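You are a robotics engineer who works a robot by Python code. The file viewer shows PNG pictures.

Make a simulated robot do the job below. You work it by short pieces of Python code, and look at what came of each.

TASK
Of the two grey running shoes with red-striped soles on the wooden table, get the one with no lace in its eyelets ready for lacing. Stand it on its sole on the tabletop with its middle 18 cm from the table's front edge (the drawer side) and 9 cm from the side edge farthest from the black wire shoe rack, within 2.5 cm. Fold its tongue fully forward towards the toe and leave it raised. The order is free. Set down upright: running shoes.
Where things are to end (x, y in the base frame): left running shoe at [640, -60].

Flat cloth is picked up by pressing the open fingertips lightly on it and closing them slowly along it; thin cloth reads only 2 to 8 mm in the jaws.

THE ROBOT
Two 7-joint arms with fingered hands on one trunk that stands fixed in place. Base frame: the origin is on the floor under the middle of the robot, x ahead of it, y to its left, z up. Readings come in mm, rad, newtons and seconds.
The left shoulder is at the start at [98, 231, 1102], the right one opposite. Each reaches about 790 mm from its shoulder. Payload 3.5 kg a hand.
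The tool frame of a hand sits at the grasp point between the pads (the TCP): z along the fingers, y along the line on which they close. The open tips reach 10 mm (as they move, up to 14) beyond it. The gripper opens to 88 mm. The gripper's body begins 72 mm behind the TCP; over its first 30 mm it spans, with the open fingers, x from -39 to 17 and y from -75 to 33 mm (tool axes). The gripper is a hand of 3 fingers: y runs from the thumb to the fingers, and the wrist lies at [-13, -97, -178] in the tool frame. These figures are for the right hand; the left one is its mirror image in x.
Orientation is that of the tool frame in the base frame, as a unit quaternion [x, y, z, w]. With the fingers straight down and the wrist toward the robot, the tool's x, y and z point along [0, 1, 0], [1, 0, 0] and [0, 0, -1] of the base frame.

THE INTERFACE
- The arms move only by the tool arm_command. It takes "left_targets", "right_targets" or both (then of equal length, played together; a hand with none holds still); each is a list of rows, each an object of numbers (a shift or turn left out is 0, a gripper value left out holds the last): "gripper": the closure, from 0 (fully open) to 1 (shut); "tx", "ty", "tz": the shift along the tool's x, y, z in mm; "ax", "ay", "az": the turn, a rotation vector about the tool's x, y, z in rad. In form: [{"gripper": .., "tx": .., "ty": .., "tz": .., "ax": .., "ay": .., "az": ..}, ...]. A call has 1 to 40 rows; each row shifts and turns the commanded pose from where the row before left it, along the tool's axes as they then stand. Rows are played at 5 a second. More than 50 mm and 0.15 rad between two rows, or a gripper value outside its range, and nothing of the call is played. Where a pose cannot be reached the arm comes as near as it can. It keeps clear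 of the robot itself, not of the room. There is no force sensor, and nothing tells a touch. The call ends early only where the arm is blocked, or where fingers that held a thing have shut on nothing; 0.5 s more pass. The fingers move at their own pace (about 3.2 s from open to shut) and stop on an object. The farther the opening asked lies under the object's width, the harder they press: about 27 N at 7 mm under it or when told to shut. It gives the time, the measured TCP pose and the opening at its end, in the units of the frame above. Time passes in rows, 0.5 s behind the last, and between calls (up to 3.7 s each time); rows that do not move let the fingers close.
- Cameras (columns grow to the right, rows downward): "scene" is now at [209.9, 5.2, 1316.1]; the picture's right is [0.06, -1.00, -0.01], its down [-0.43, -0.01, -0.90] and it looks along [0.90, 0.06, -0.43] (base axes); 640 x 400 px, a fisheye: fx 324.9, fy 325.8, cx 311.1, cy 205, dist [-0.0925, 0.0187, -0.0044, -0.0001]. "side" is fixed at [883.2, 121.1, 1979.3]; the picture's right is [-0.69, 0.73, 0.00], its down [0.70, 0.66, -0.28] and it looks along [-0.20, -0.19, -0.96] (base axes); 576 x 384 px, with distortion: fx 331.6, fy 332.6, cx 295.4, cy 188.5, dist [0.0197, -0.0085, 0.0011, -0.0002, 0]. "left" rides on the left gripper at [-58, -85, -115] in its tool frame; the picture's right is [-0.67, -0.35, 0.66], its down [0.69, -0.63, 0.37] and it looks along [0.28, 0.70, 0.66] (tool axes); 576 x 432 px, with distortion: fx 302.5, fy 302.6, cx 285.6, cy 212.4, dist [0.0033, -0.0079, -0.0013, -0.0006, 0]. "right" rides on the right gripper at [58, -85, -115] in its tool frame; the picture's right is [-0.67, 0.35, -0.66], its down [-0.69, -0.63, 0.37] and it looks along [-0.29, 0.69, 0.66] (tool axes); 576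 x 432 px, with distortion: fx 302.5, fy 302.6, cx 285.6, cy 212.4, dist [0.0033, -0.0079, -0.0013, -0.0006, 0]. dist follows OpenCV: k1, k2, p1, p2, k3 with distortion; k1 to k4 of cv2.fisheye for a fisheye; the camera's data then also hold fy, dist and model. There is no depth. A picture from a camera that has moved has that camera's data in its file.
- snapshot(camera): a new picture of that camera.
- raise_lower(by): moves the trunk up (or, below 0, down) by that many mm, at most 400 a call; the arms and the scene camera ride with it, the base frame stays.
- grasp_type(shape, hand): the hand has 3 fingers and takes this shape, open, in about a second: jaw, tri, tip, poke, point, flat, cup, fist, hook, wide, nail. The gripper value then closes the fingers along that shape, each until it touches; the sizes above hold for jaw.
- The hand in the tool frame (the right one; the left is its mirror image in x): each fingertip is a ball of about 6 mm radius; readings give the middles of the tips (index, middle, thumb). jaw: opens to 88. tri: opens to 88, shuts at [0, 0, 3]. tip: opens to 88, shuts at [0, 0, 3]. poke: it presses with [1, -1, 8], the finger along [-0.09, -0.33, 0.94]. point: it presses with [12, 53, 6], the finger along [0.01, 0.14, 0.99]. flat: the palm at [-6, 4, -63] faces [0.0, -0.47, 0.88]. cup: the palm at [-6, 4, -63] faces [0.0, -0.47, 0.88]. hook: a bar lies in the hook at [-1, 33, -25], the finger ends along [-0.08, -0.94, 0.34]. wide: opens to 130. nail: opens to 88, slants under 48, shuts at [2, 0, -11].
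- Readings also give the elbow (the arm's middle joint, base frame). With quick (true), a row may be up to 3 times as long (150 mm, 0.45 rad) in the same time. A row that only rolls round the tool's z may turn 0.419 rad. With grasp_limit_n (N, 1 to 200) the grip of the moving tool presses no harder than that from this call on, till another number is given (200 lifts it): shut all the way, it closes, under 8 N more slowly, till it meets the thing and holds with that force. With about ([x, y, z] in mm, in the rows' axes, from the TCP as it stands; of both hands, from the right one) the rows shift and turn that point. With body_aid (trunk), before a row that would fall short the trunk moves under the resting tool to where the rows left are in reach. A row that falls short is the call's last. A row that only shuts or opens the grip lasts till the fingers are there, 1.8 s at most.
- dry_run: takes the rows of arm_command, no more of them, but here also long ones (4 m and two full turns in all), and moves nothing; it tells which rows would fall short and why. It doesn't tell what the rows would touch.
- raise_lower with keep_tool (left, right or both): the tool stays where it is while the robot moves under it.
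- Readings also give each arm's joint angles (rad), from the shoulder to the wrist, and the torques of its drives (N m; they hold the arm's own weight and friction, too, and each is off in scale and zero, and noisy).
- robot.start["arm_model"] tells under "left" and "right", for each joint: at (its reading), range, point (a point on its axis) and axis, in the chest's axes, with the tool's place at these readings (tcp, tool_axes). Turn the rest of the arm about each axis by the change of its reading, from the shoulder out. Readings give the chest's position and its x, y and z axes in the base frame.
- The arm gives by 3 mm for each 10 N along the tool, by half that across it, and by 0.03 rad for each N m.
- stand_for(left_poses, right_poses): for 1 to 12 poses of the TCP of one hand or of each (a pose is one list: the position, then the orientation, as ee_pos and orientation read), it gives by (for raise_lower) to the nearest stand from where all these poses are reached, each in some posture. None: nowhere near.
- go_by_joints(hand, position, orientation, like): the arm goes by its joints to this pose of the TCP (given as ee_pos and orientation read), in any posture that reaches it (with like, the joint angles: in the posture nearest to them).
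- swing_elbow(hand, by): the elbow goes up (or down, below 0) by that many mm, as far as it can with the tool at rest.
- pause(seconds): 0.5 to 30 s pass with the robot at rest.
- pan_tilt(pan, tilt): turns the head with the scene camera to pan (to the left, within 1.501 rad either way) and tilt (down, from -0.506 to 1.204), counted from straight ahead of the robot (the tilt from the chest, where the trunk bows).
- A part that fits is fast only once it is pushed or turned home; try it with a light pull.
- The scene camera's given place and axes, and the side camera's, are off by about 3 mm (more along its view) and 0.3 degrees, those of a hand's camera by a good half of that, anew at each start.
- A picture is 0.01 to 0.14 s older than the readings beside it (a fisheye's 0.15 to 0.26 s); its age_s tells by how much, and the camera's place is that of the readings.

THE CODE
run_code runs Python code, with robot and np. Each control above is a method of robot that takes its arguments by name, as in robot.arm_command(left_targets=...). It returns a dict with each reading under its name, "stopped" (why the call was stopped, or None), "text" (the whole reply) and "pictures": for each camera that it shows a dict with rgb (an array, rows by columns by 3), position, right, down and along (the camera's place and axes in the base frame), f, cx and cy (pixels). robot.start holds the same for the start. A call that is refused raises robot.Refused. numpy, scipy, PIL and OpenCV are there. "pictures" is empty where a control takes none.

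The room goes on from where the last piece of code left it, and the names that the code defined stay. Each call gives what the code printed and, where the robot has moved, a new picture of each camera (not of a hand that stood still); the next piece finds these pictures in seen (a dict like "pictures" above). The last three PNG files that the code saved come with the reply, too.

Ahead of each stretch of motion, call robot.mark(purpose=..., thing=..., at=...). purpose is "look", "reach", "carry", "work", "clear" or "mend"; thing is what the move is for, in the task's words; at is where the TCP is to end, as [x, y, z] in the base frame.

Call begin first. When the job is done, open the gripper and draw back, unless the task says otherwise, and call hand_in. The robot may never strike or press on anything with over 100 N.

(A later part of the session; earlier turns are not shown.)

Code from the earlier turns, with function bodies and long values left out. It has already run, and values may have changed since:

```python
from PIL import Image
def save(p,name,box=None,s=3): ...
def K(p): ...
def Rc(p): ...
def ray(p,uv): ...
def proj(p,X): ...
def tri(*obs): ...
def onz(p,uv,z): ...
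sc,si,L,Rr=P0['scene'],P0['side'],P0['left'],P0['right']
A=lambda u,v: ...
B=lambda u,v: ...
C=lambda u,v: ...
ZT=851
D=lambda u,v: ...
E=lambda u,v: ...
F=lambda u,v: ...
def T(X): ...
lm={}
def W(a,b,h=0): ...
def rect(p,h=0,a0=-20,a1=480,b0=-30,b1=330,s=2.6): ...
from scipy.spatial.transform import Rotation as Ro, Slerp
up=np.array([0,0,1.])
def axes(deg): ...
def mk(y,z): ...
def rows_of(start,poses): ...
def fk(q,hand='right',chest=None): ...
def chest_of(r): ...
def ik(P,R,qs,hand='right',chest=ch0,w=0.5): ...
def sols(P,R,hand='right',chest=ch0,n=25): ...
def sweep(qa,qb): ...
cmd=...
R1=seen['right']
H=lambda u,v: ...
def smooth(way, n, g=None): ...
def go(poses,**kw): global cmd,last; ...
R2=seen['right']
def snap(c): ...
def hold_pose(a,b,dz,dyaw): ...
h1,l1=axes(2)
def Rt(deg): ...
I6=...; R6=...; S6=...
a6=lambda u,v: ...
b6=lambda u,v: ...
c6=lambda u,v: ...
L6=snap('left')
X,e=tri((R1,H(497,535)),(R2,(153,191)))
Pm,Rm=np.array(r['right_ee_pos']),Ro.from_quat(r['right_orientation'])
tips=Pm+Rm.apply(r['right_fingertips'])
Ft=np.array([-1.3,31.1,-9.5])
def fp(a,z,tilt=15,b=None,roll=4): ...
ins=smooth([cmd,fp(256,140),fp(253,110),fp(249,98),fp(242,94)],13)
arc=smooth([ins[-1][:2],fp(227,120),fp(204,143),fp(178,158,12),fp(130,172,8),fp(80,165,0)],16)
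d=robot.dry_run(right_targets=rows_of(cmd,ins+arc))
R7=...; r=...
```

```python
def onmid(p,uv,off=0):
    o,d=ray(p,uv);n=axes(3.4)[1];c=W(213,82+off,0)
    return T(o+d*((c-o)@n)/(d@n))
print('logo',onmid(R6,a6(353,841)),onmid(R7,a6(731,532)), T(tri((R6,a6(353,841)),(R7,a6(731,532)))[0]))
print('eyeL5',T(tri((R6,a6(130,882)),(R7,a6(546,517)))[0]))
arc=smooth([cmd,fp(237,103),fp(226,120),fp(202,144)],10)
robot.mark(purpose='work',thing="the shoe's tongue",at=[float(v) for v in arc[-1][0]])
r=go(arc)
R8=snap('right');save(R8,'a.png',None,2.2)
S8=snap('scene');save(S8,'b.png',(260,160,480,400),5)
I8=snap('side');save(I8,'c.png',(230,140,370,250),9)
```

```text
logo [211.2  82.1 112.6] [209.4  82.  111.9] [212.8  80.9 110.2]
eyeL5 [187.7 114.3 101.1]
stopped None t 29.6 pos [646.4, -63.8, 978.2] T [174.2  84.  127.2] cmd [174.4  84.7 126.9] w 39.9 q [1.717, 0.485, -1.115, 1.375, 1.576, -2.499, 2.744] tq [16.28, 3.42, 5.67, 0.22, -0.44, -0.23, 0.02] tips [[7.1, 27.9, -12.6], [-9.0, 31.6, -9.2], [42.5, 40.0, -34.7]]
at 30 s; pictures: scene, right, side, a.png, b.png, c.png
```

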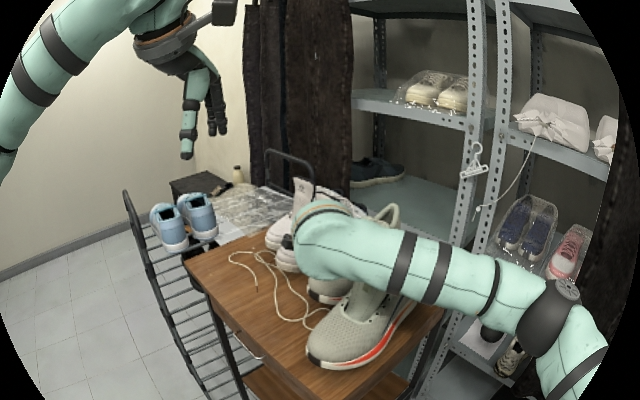

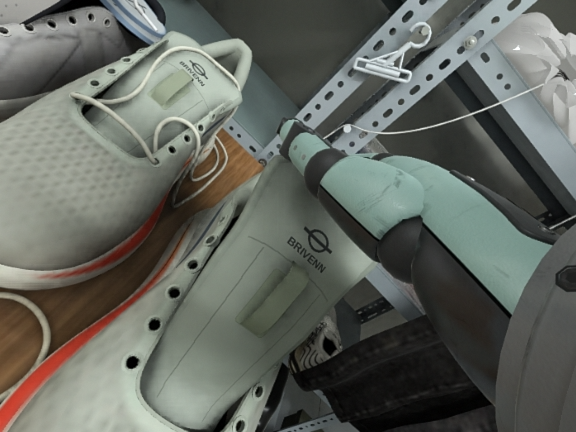

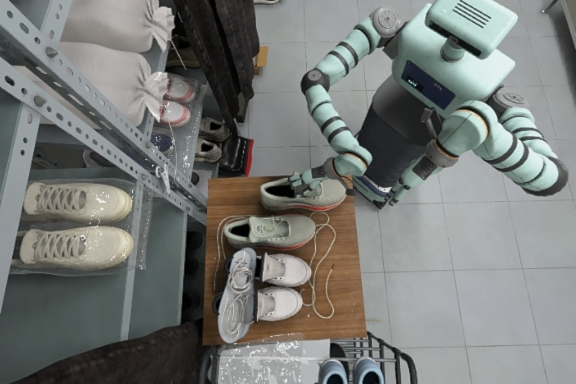

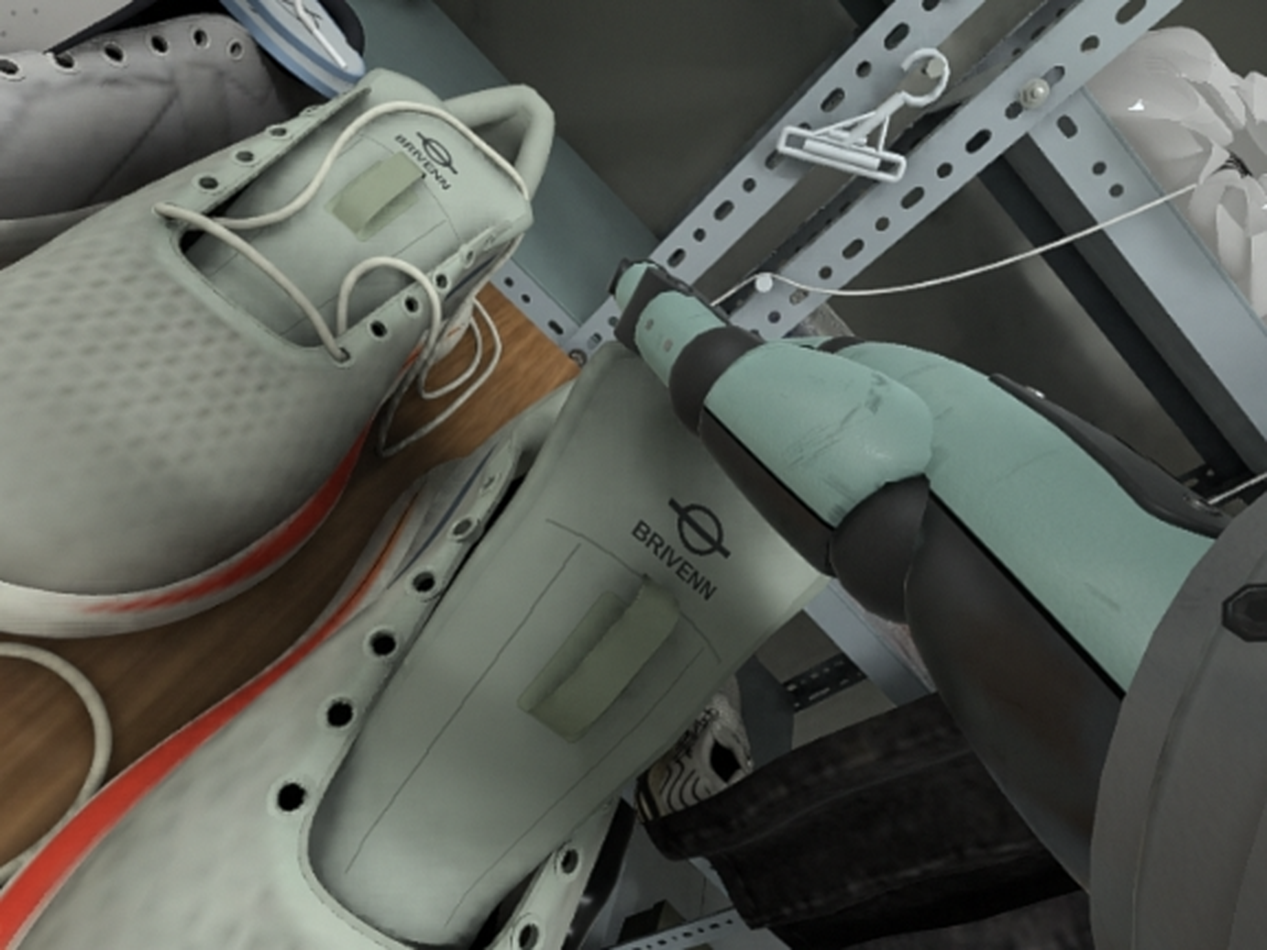

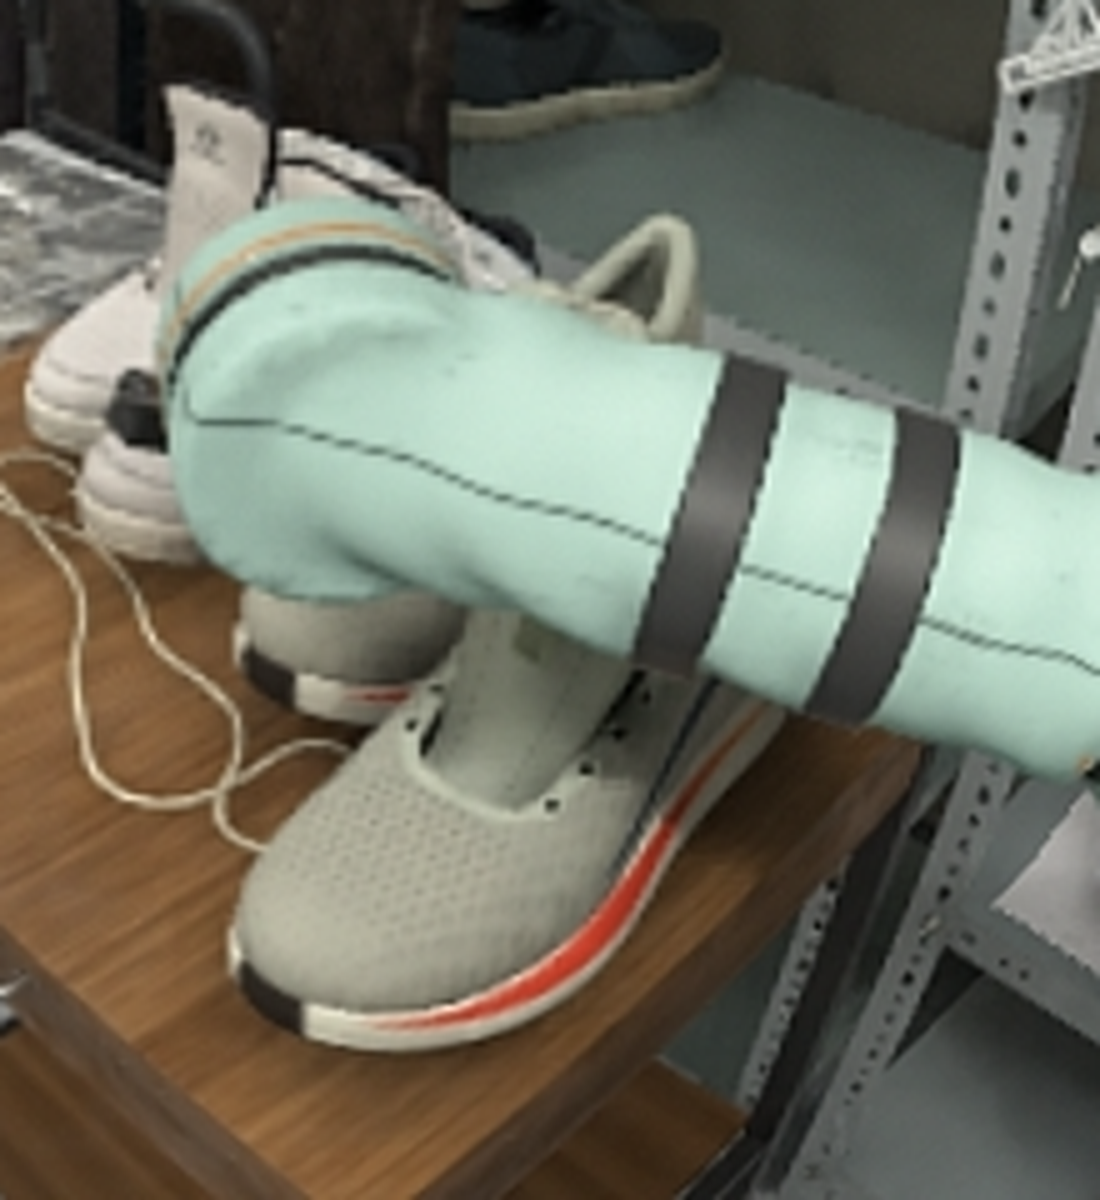

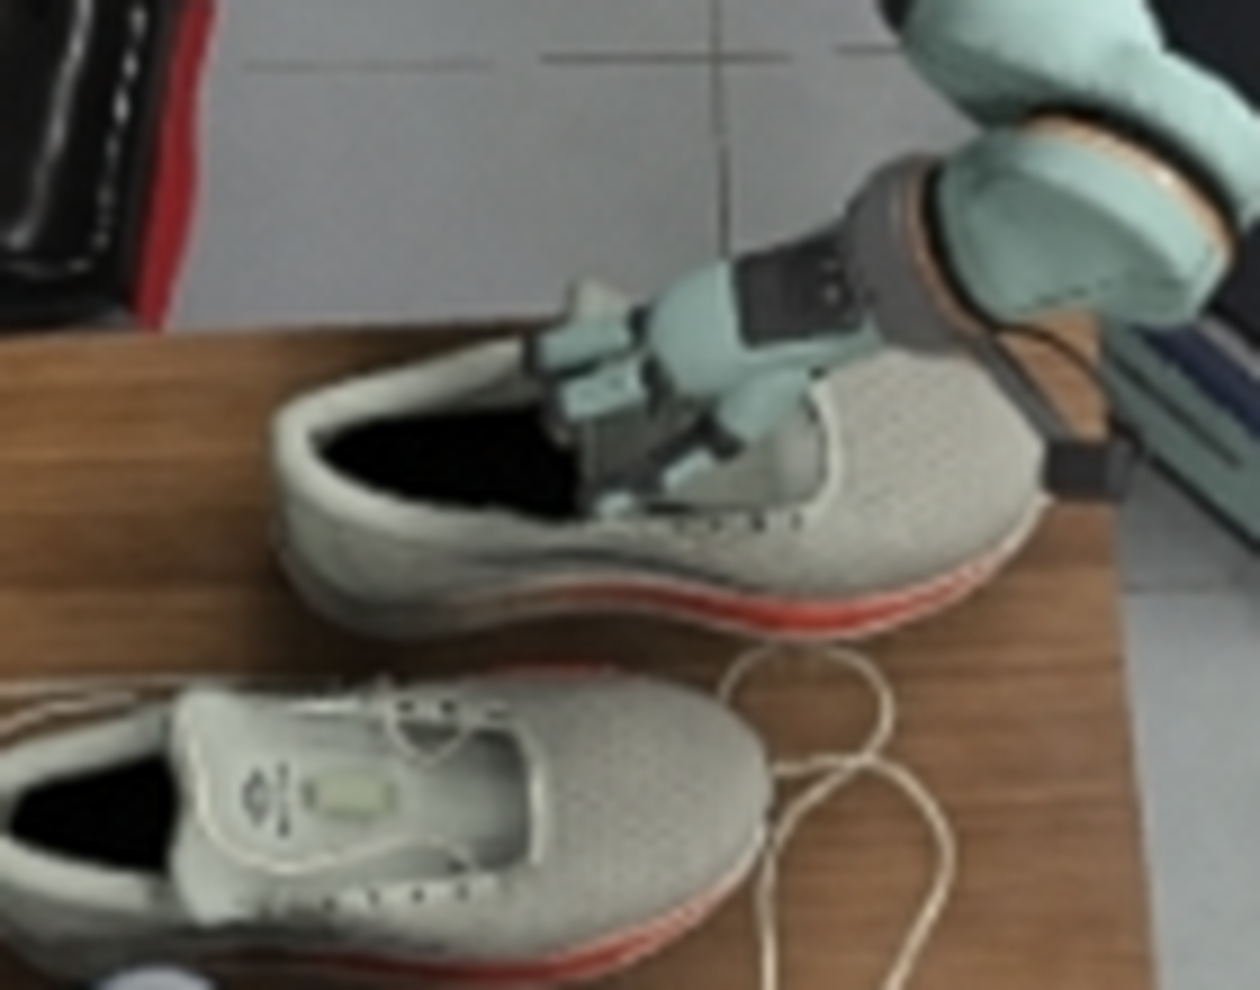

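```python
f7=np.array([onmid(R7,a6(731,532)),onmid(R7,a6(620,788)),onmid(R7,a6(622,550),17)])
f8=np.array([onmid(R8,a6(699,528)),onmid(R8,a6(546,722)),onmid(R8,a6(580,545),17)])
print(f7,f8)
def fit(a,b):
    a=a[:,0]+1j*a[:,2];b=b[:,0]+1j*b[:,2]
    q=((b-b.mean())*np.conj(a-a.mean())).sum();q/=abs(q);c=(b.mean()-q*a.mean())/(1-q);return np.degrees(np.angle(q)),c
print(fit(f7[:2],f8[:2]))
print('root',onmid(R8,a6(395,900)),'throat',onmid(R8,a6(360,922)))
q=np.array(r['right_joint angles']);ch=chest_of(r)
for args in [(175,160,8),(145,170,0),(115,173,-8),(85,168,-15),(55,155,-22)]:
    q,e=ik(*fp(*args),q,'right',ch);print(args,q.round(2),round(e,1))
```

```text
[[209.4  82.  111.9]
 [162.6  79.2  90. ]
 [195.4  98.2 100.9]] [[182.6  80.4 152. ]
 [151.   78.5 110.3]
 [174.6  96.9 133.1]]
(np.float64(27.76819431660414), np.complex128(115.31102516244819+77.21197626221871j))
root [125.6  76.9  69.9] throat [124.4  76.9  56.1]
(175, 160, 8) [ 1.78  0.49 -1.09  1.37  1.77 -2.53  2.79] 0.0
(145, 170, 0) [ 1.84  0.5  -1.09  1.37  1.97 -2.53  2.84] 0.0
(115, 173, -8) [ 1.88  0.5  -1.08  1.36  2.12 -2.51  2.87] 0.0
(85, 168, -15) [ 1.88  0.49 -1.06  1.37  2.22 -2.47  2.9 ] 0.0
(55, 155, -22) [ 1.86  0.48 -1.04  1.39  2.28 -2.42  2.92] 0.0
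at 30 s; pictures: none, as the robot has not moved
```

```python
def ap(ang,rad=110):
    t=np.radians(ang);a=116+rad*np.cos(t);z=73+rad*np.sin(t)
    tilt=15-(ang-39.5)*0.55;yaw=min(10,max(0,(ang-39.5)*0.25))
    R=Ro.from_rotvec(up*np.radians(yaw))*Ro.from_rotvec(h1*np.radians(4))*Rt(tilt)
    return (W(a,86+(a-252)*0.06,z)-R.apply(Ft),R)
def fold(a0,a1,n):
    ps=smooth([cmd]+[ap(a) for a in np.linspace(a0,a1,4)[1:]],n)
    d=robot.dry_run(right_targets=rows_of(cmd,ps))
    if not d['text'].startswith('every'): print(d['text']);return
    robot.mark(purpose='work',thing="the shoe's tongue",at=[float(v) for v in ps[-1][0]])
    return go(ps)
def look():
    a=snap('right');save(a,'a.png',None,2.2)
    b=snap('scene');save(b,'b.png',(260,160,480,400),5)
    c=snap('side');save(c,'c.png',(230,140,370,250),9)
    return a,b,c
r=fold(39.5,66,8);R9,S9,I9=look()
```

```text
stopped None t 31.5 pos [609.5, -37.5, 1015.7] T [129.4  77.2 164.7] cmd [129.9  78.  163.9] w 39.9 q [1.829, 0.565, -1.084, 1.429, 1.873, -2.403, 2.637] tq [15.98, 4.45, 5.71, -0.43, -0.27, -0.23, 0.01] tips [[7.1, 27.9, -12.6], [-9.0, 31.6, -9.2], [42.5, 40.0, -34.7]]
at 32 s; pictures: scene, right, side, a.png, b.png, c.png
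```

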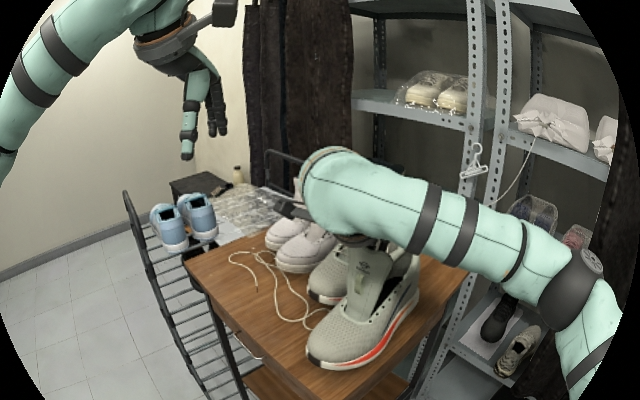

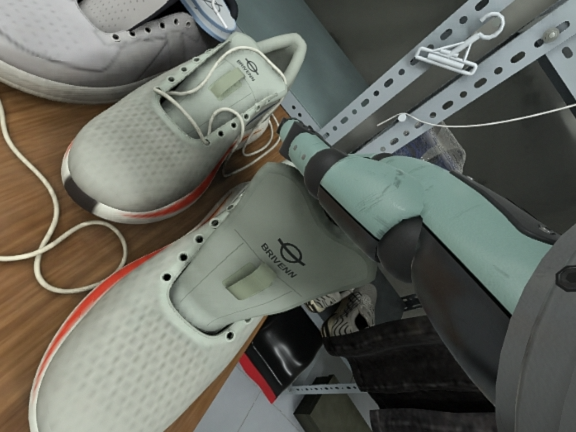

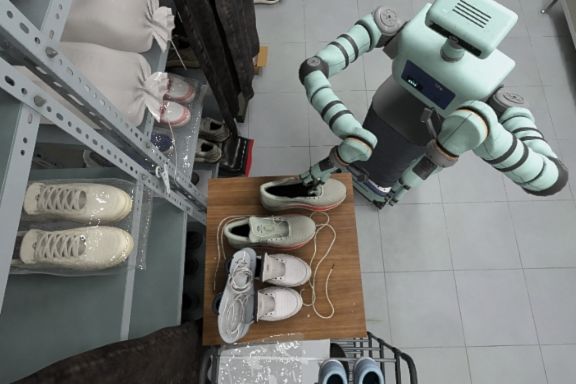

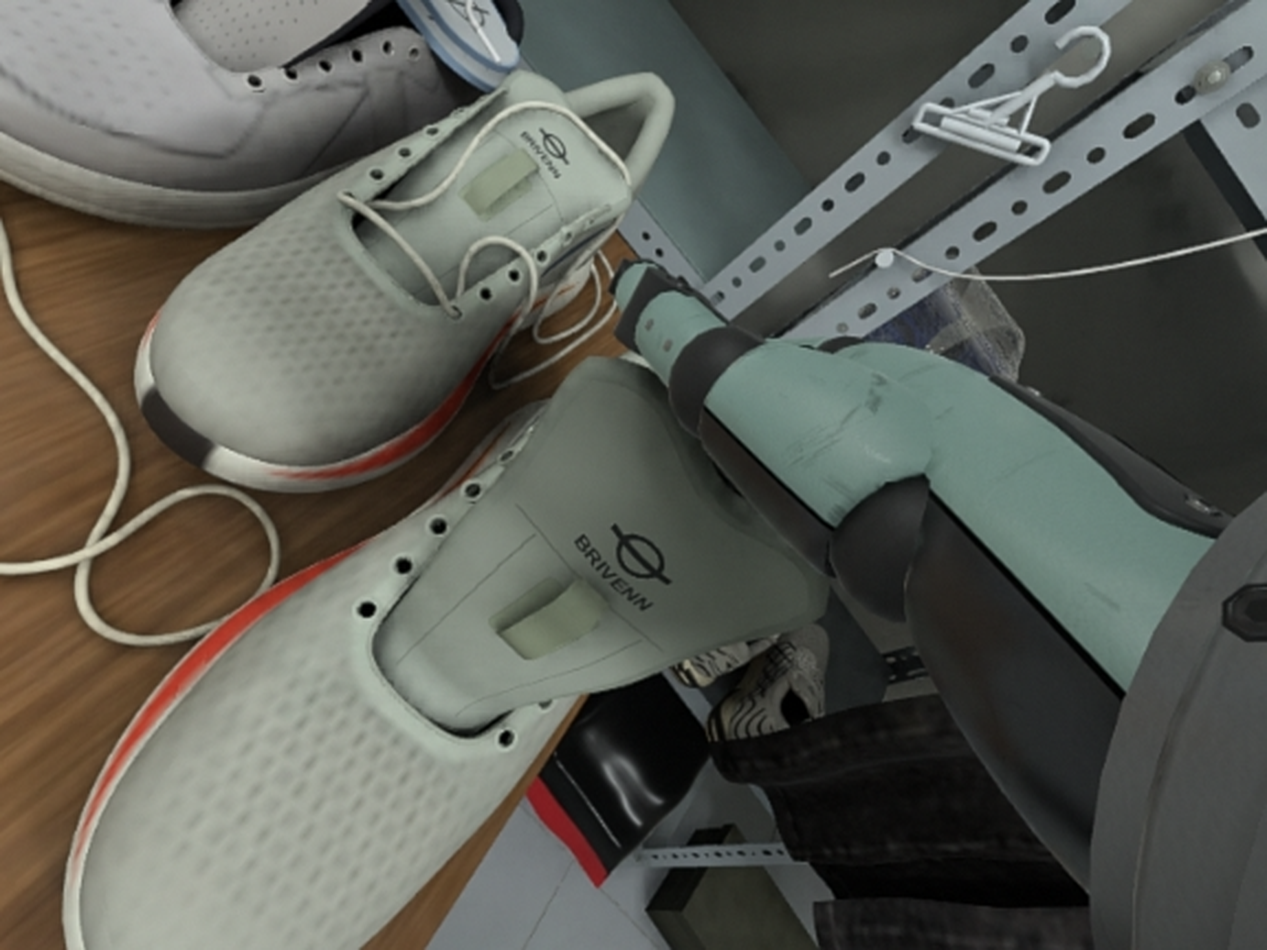

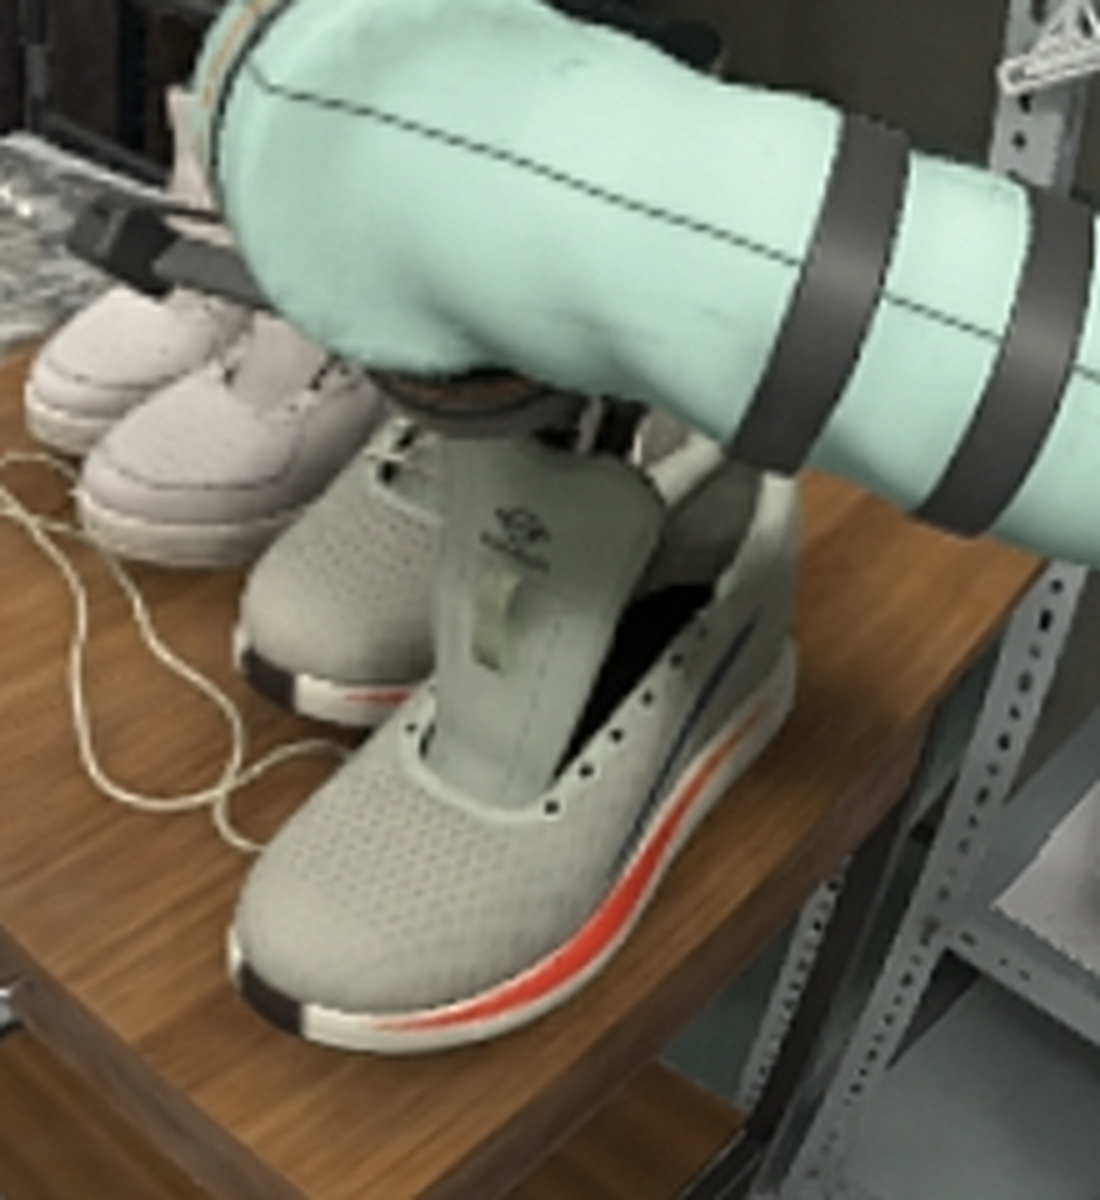

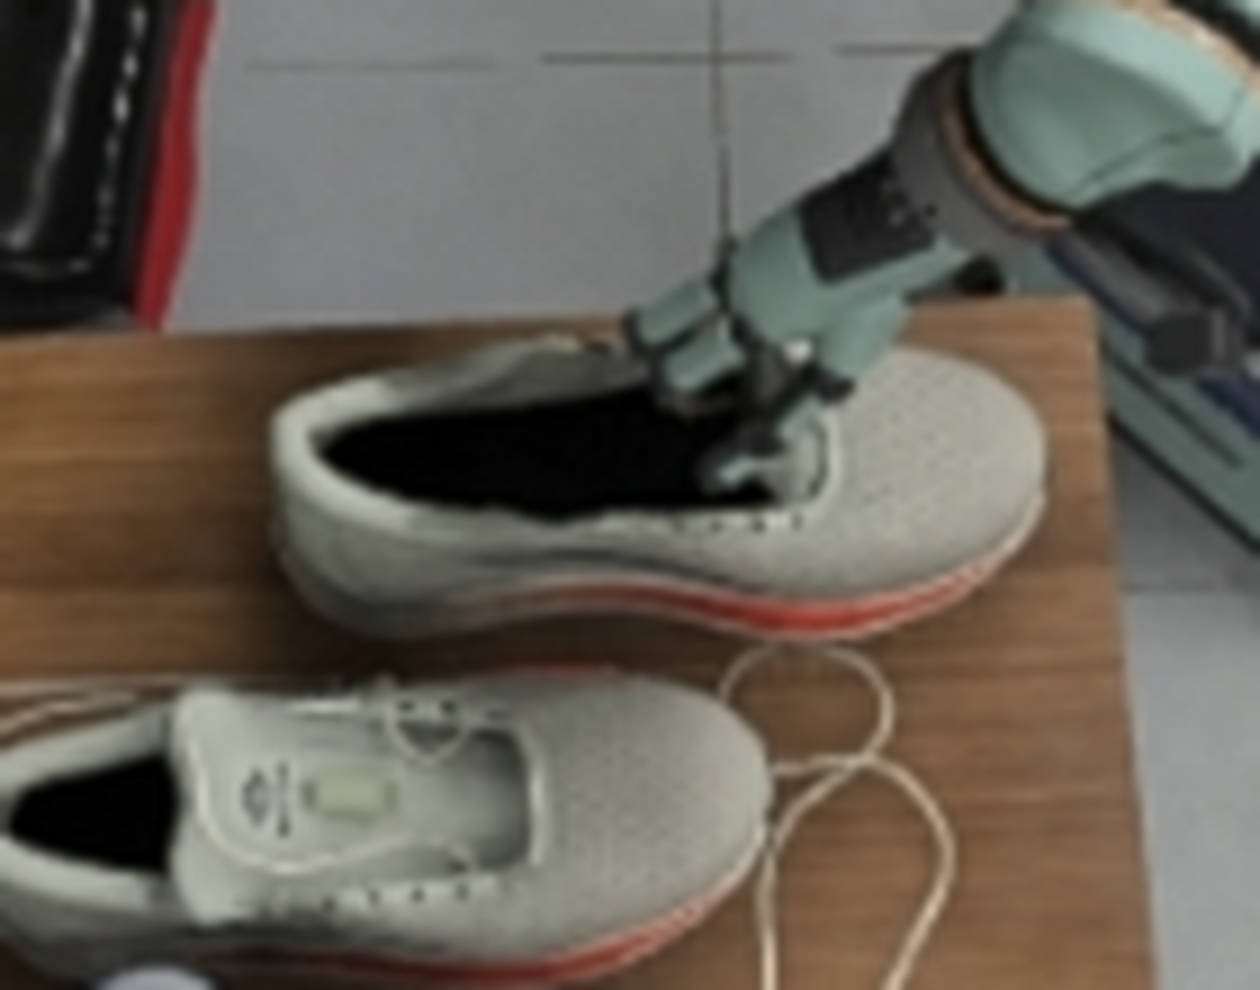

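```python
f9=np.array([onmid(R9,a6(641,556)),onmid(R9,a6(512,642))]);print(f9,fit(f7[:2],f9))
print(T(tri((R9,a6(641,556)),(S9,b6(524,524)))[0]))
r=fold(66,82,6);R10,S10,I10=look()
```

```text
[[139.9  77.8 170.8]
 [129.2  77.2 121.5]] (np.float64(52.6773438794901), np.complex128(114.62497135047042+71.58774393764831j))
[142.6  77.  169.3]
stopped None t 33.0 pos [585.5, -18.9, 1028.8] T [ 99.2  73.9 177.8] cmd [ 99.6  73.8 177.2] w 39.9 q [1.861, 0.571, -1.045, 1.415, 2.032, -2.389, 2.599] tq [15.81, 3.25, 5.83, -0.25, -0.18, -0.03, 0.02] tips [[7.2, 29.3, -14.2], [-9.0, 31.6, -9.2], [42.5, 40.0, -34.7]]
at 33 s; pictures: scene, right, side, a.png, b.png, c.png
```

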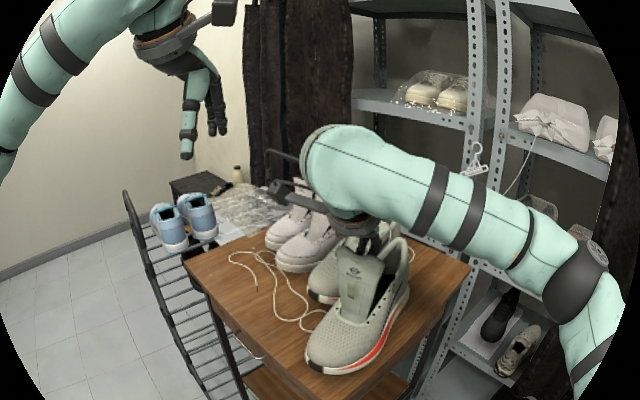

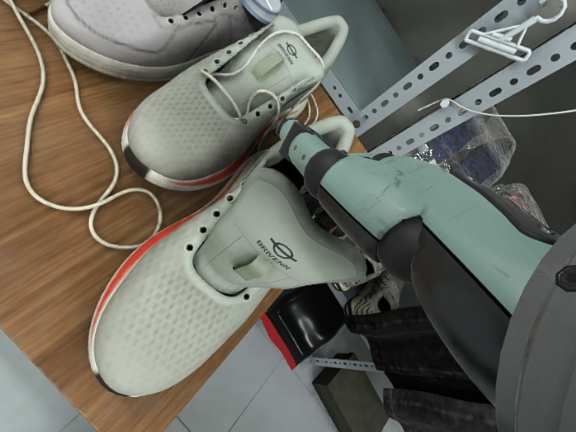

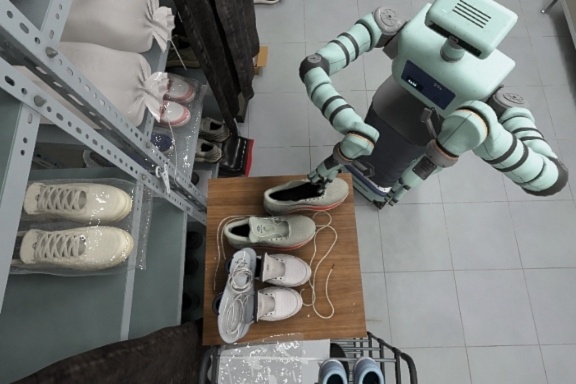

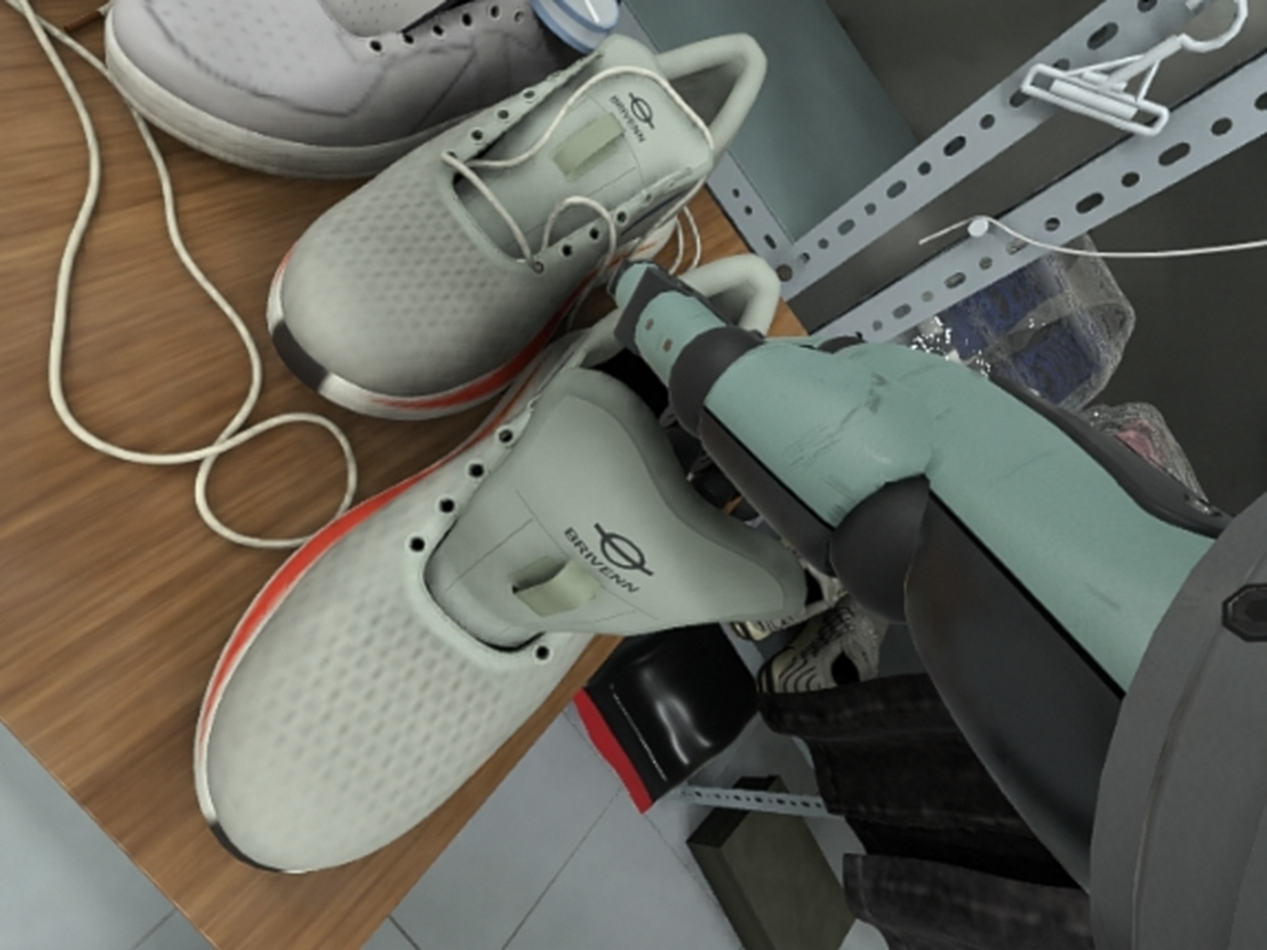

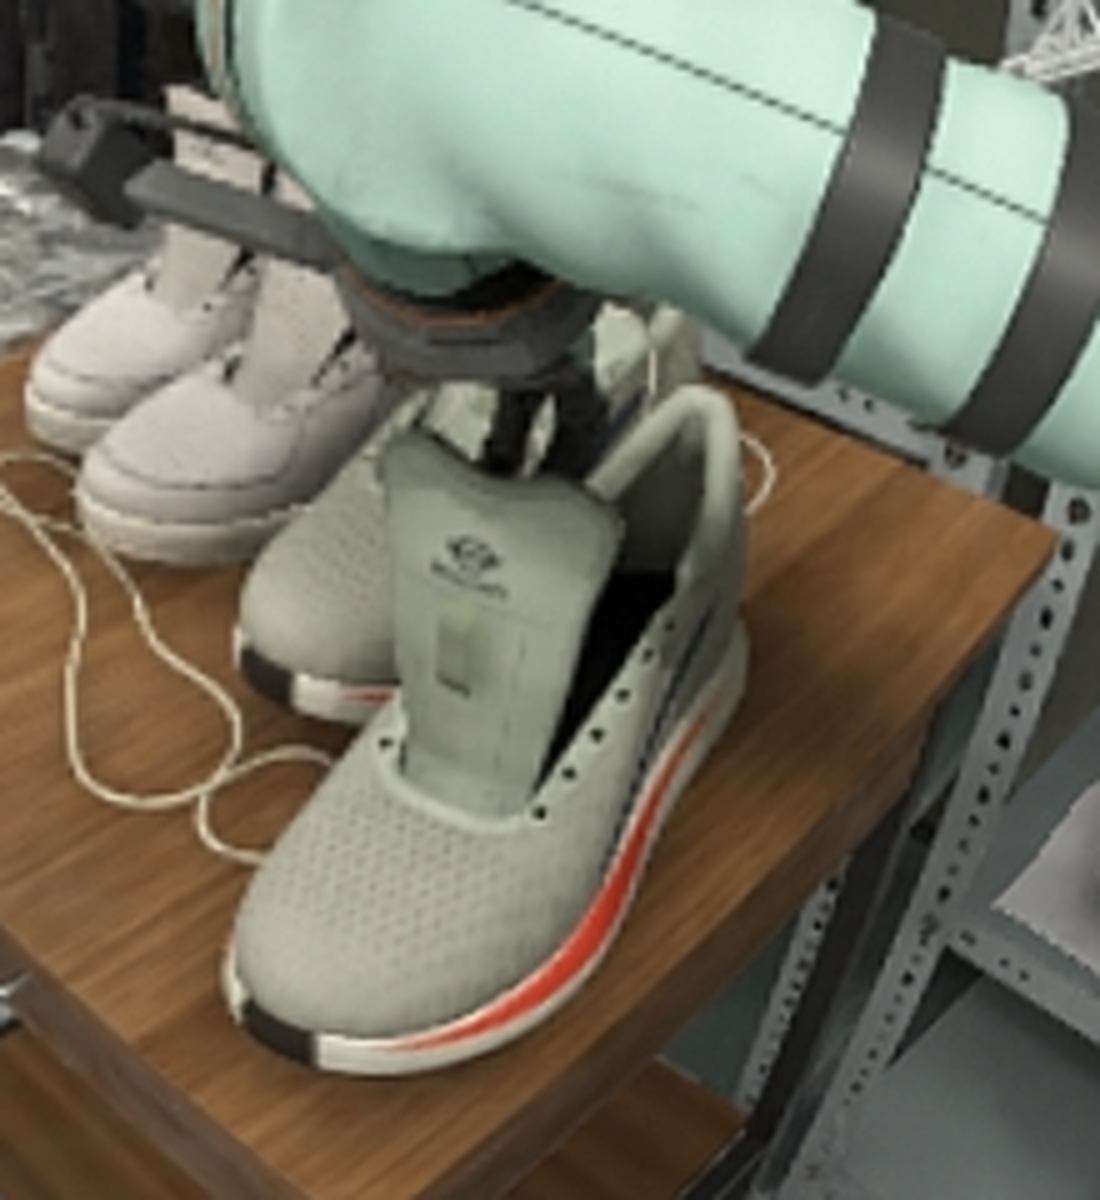

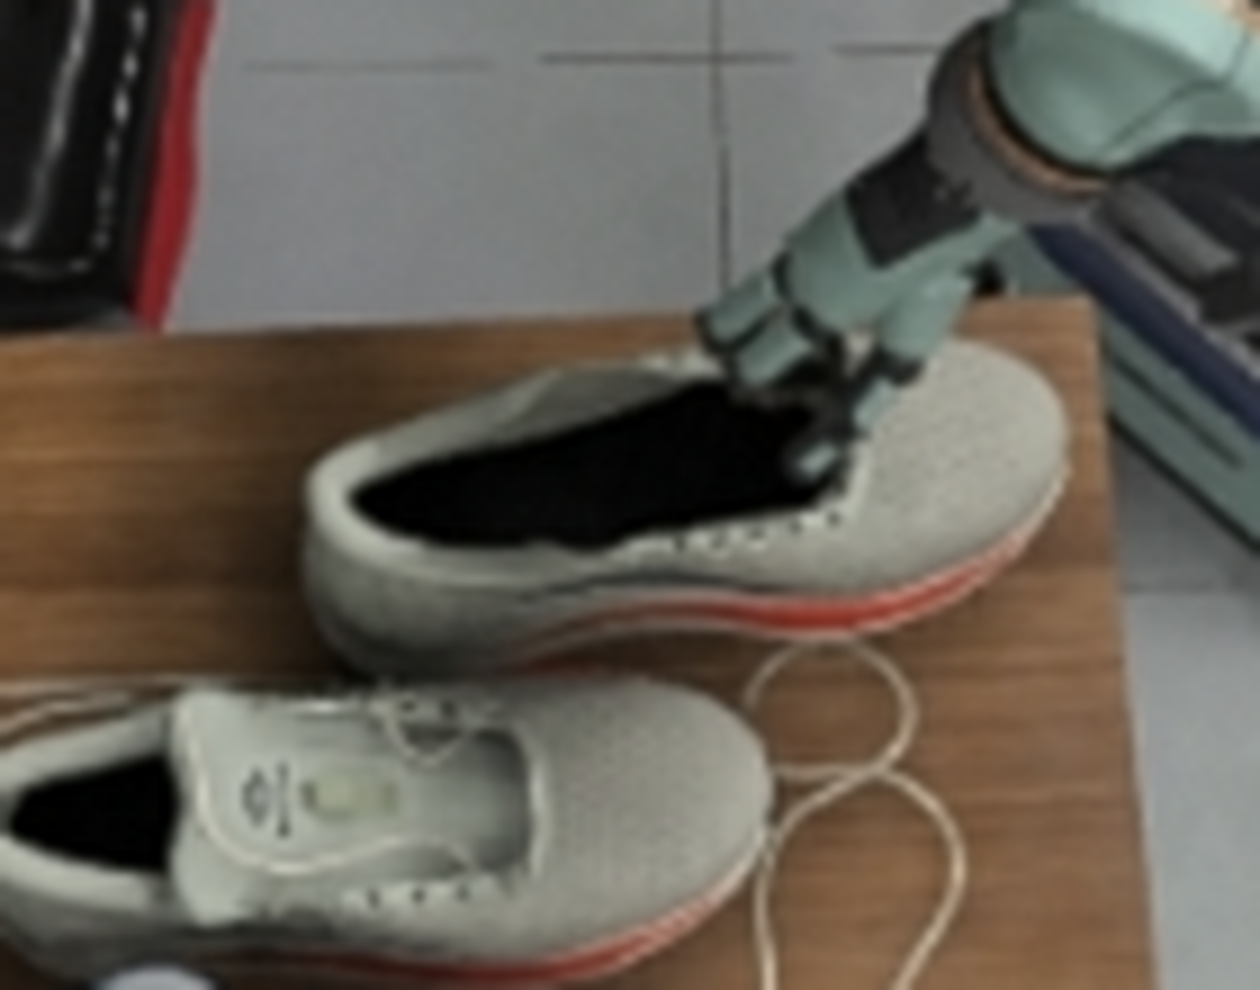

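```python
def meas(R_,S_,I_,dd):
    out={}
    for n,(a,b,c) in dd.items():
        obs=[o for o in [(R_,a6(*a)) if a else None,(S_,b6(*b)) if b else None,(I_,c6(*c)) if c else None] if o]
        X,e=tri(*obs);out[n]=T(X);print(n,X,T(X),e)
    return out
m9=meas(R9,S9,I9,dict(logo=((641,556),(524,524),None),eL1=((366,609),(412,727),(797,521)),eR1=((505,738),(552,806),None),eL4=((473,490),None,(676,526))))
m10=meas(R10,S10,I10,dict(logo=((623,549),(473,553),None),eL1=((417,544),(385,744),(834,519)),eR1=((542,653),(540,812),None),eL4=((506,436),None,(717,539)),heel=((755,262),(705,392),(315,480)),toe=((232,850),(275,1040),None)))
L10=snap('left');save(L10,'a.png',(380,0,576,330),4)
```

```text
logo [ 618.8  -46.8 1020.3] [142.6  77.  169.3] [array([ 1.5, -1. ]), array([-0.4,  0.5])]
eL1 [629.9 -16.  923.9] [129.1 106.8  72.9] [array([2.6, 1.5]), array([-0.5, -0.1]), array([0. , 0.4])]
eR1 [590.7 -62.9 921.6] [133.6  45.9  70.6] [array([ 1.4, -0.7]), array([-0.5,  0.4])]
eL4 [666.2 -42.5 946.4] [173.7 113.1  95.4] [array([2.3, 1. ]), array([0.2, 0.5])]
logo [ 599.2  -29.5 1023.8] [116.5  75.8 172.8] [array([ 1.7, -0.7]), array([-0.5,  0.5])]
eL1 [619.8  -6.8 924.9] [115.5 106.4  73.9] [array([1.5, 0.9]), array([-0.3, -0. ]), array([0. , 0.3])]
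eR1 [586.3 -58.3 923.4] [127.2  46.1  72.4] [array([ 1.3, -0.5]), array([-0.6,  0.4])]
eL4 [659.4 -29.  946.4] [159.4 118.   95.4] [array([1.5, 0.7]), array([0.2, 0.4])]
heel [ 752.1 -132.6  988.3] [298.  108.2 137.3] [array([6.9, 4.2]), array([-0.4,  0.2]), array([0.5, 2.3])]
toe [522.7  27.7 875.1] [21.7 63.6 24.1] [array([ 3.1, -0.7]), array([-1.2,  0.2])]
at 33 s; pictures: a.png
```

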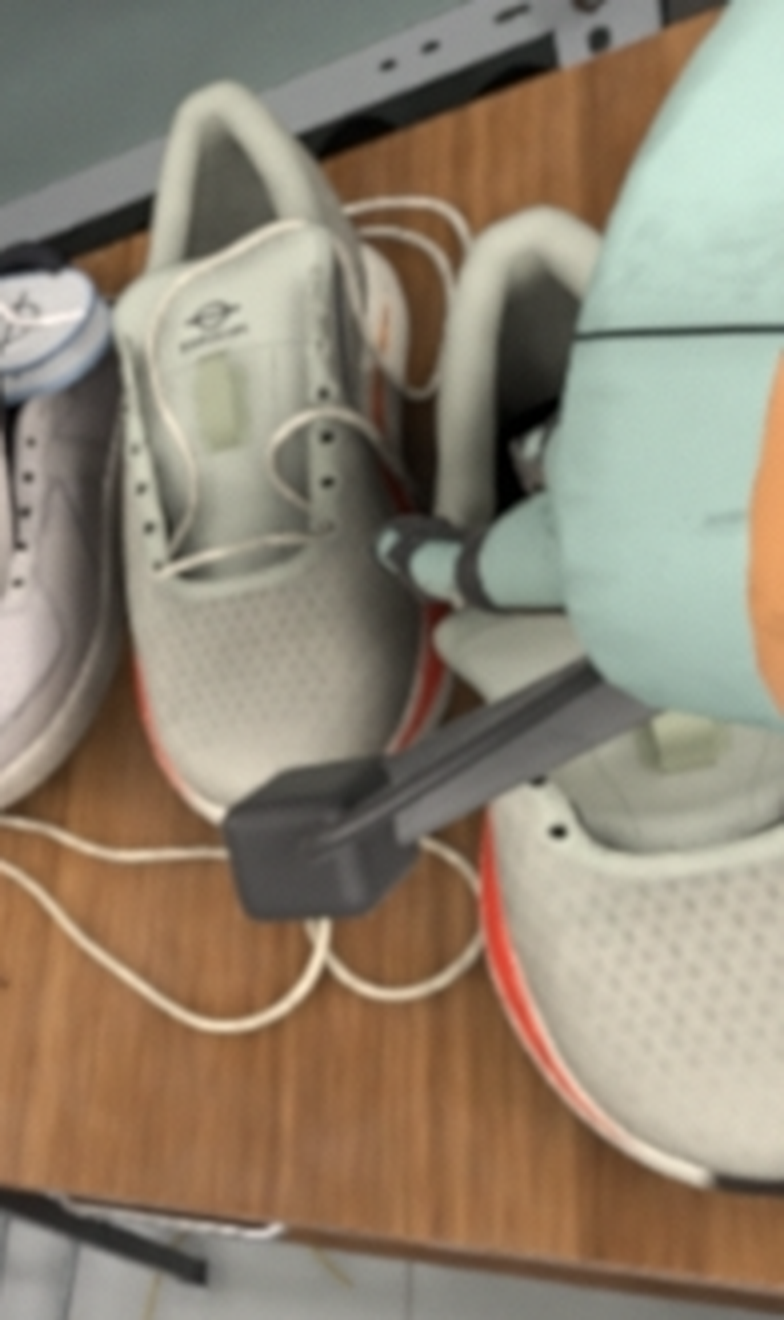

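```python
p,Rn=cmd;h2,l2=axes(9)
ps=smooth([cmd,(p+h2*11+up*5,Rn),(p+h2*22+up*30,Rn),(p+h2*24+up*85-l2*15,Rn)],10)
d=robot.dry_run(right_targets=rows_of(cmd,ps));print(d['text'])
if d['text'].startswith('every'):
    robot.mark(purpose='clear',thing="the shoe's tongue",at=[float(v) for v in ps[-1][0]])
    r=go(ps);R11,S11,I11=look()
```

```text
every row is in reach
right fingertips at the last pose, as now bent (base frame): [[626.0, -56.0, 1124.0], [619.0, -70.0, 1117.0], [656.0, -35.0, 1145.0]]
stopped None t 35.4 pos [596.5, -44.7, 1112.6] T [125.1  63.  261.6] cmd [125.7  62.8 262.2] w 39.9 q [2.025, 0.625, -1.04, 1.257, 2.176, -2.456, 2.487] tq [15.32, 3.73, 5.05, -0.84, -0.34, -0.12, 0.01] tips [[6.8, 27.6, -14.9], [-9.0, 31.6, -9.2], [42.5, 40.0, -34.7]]
at 35 s; pictures: scene, right, side, a.png, b.png, c.png
```

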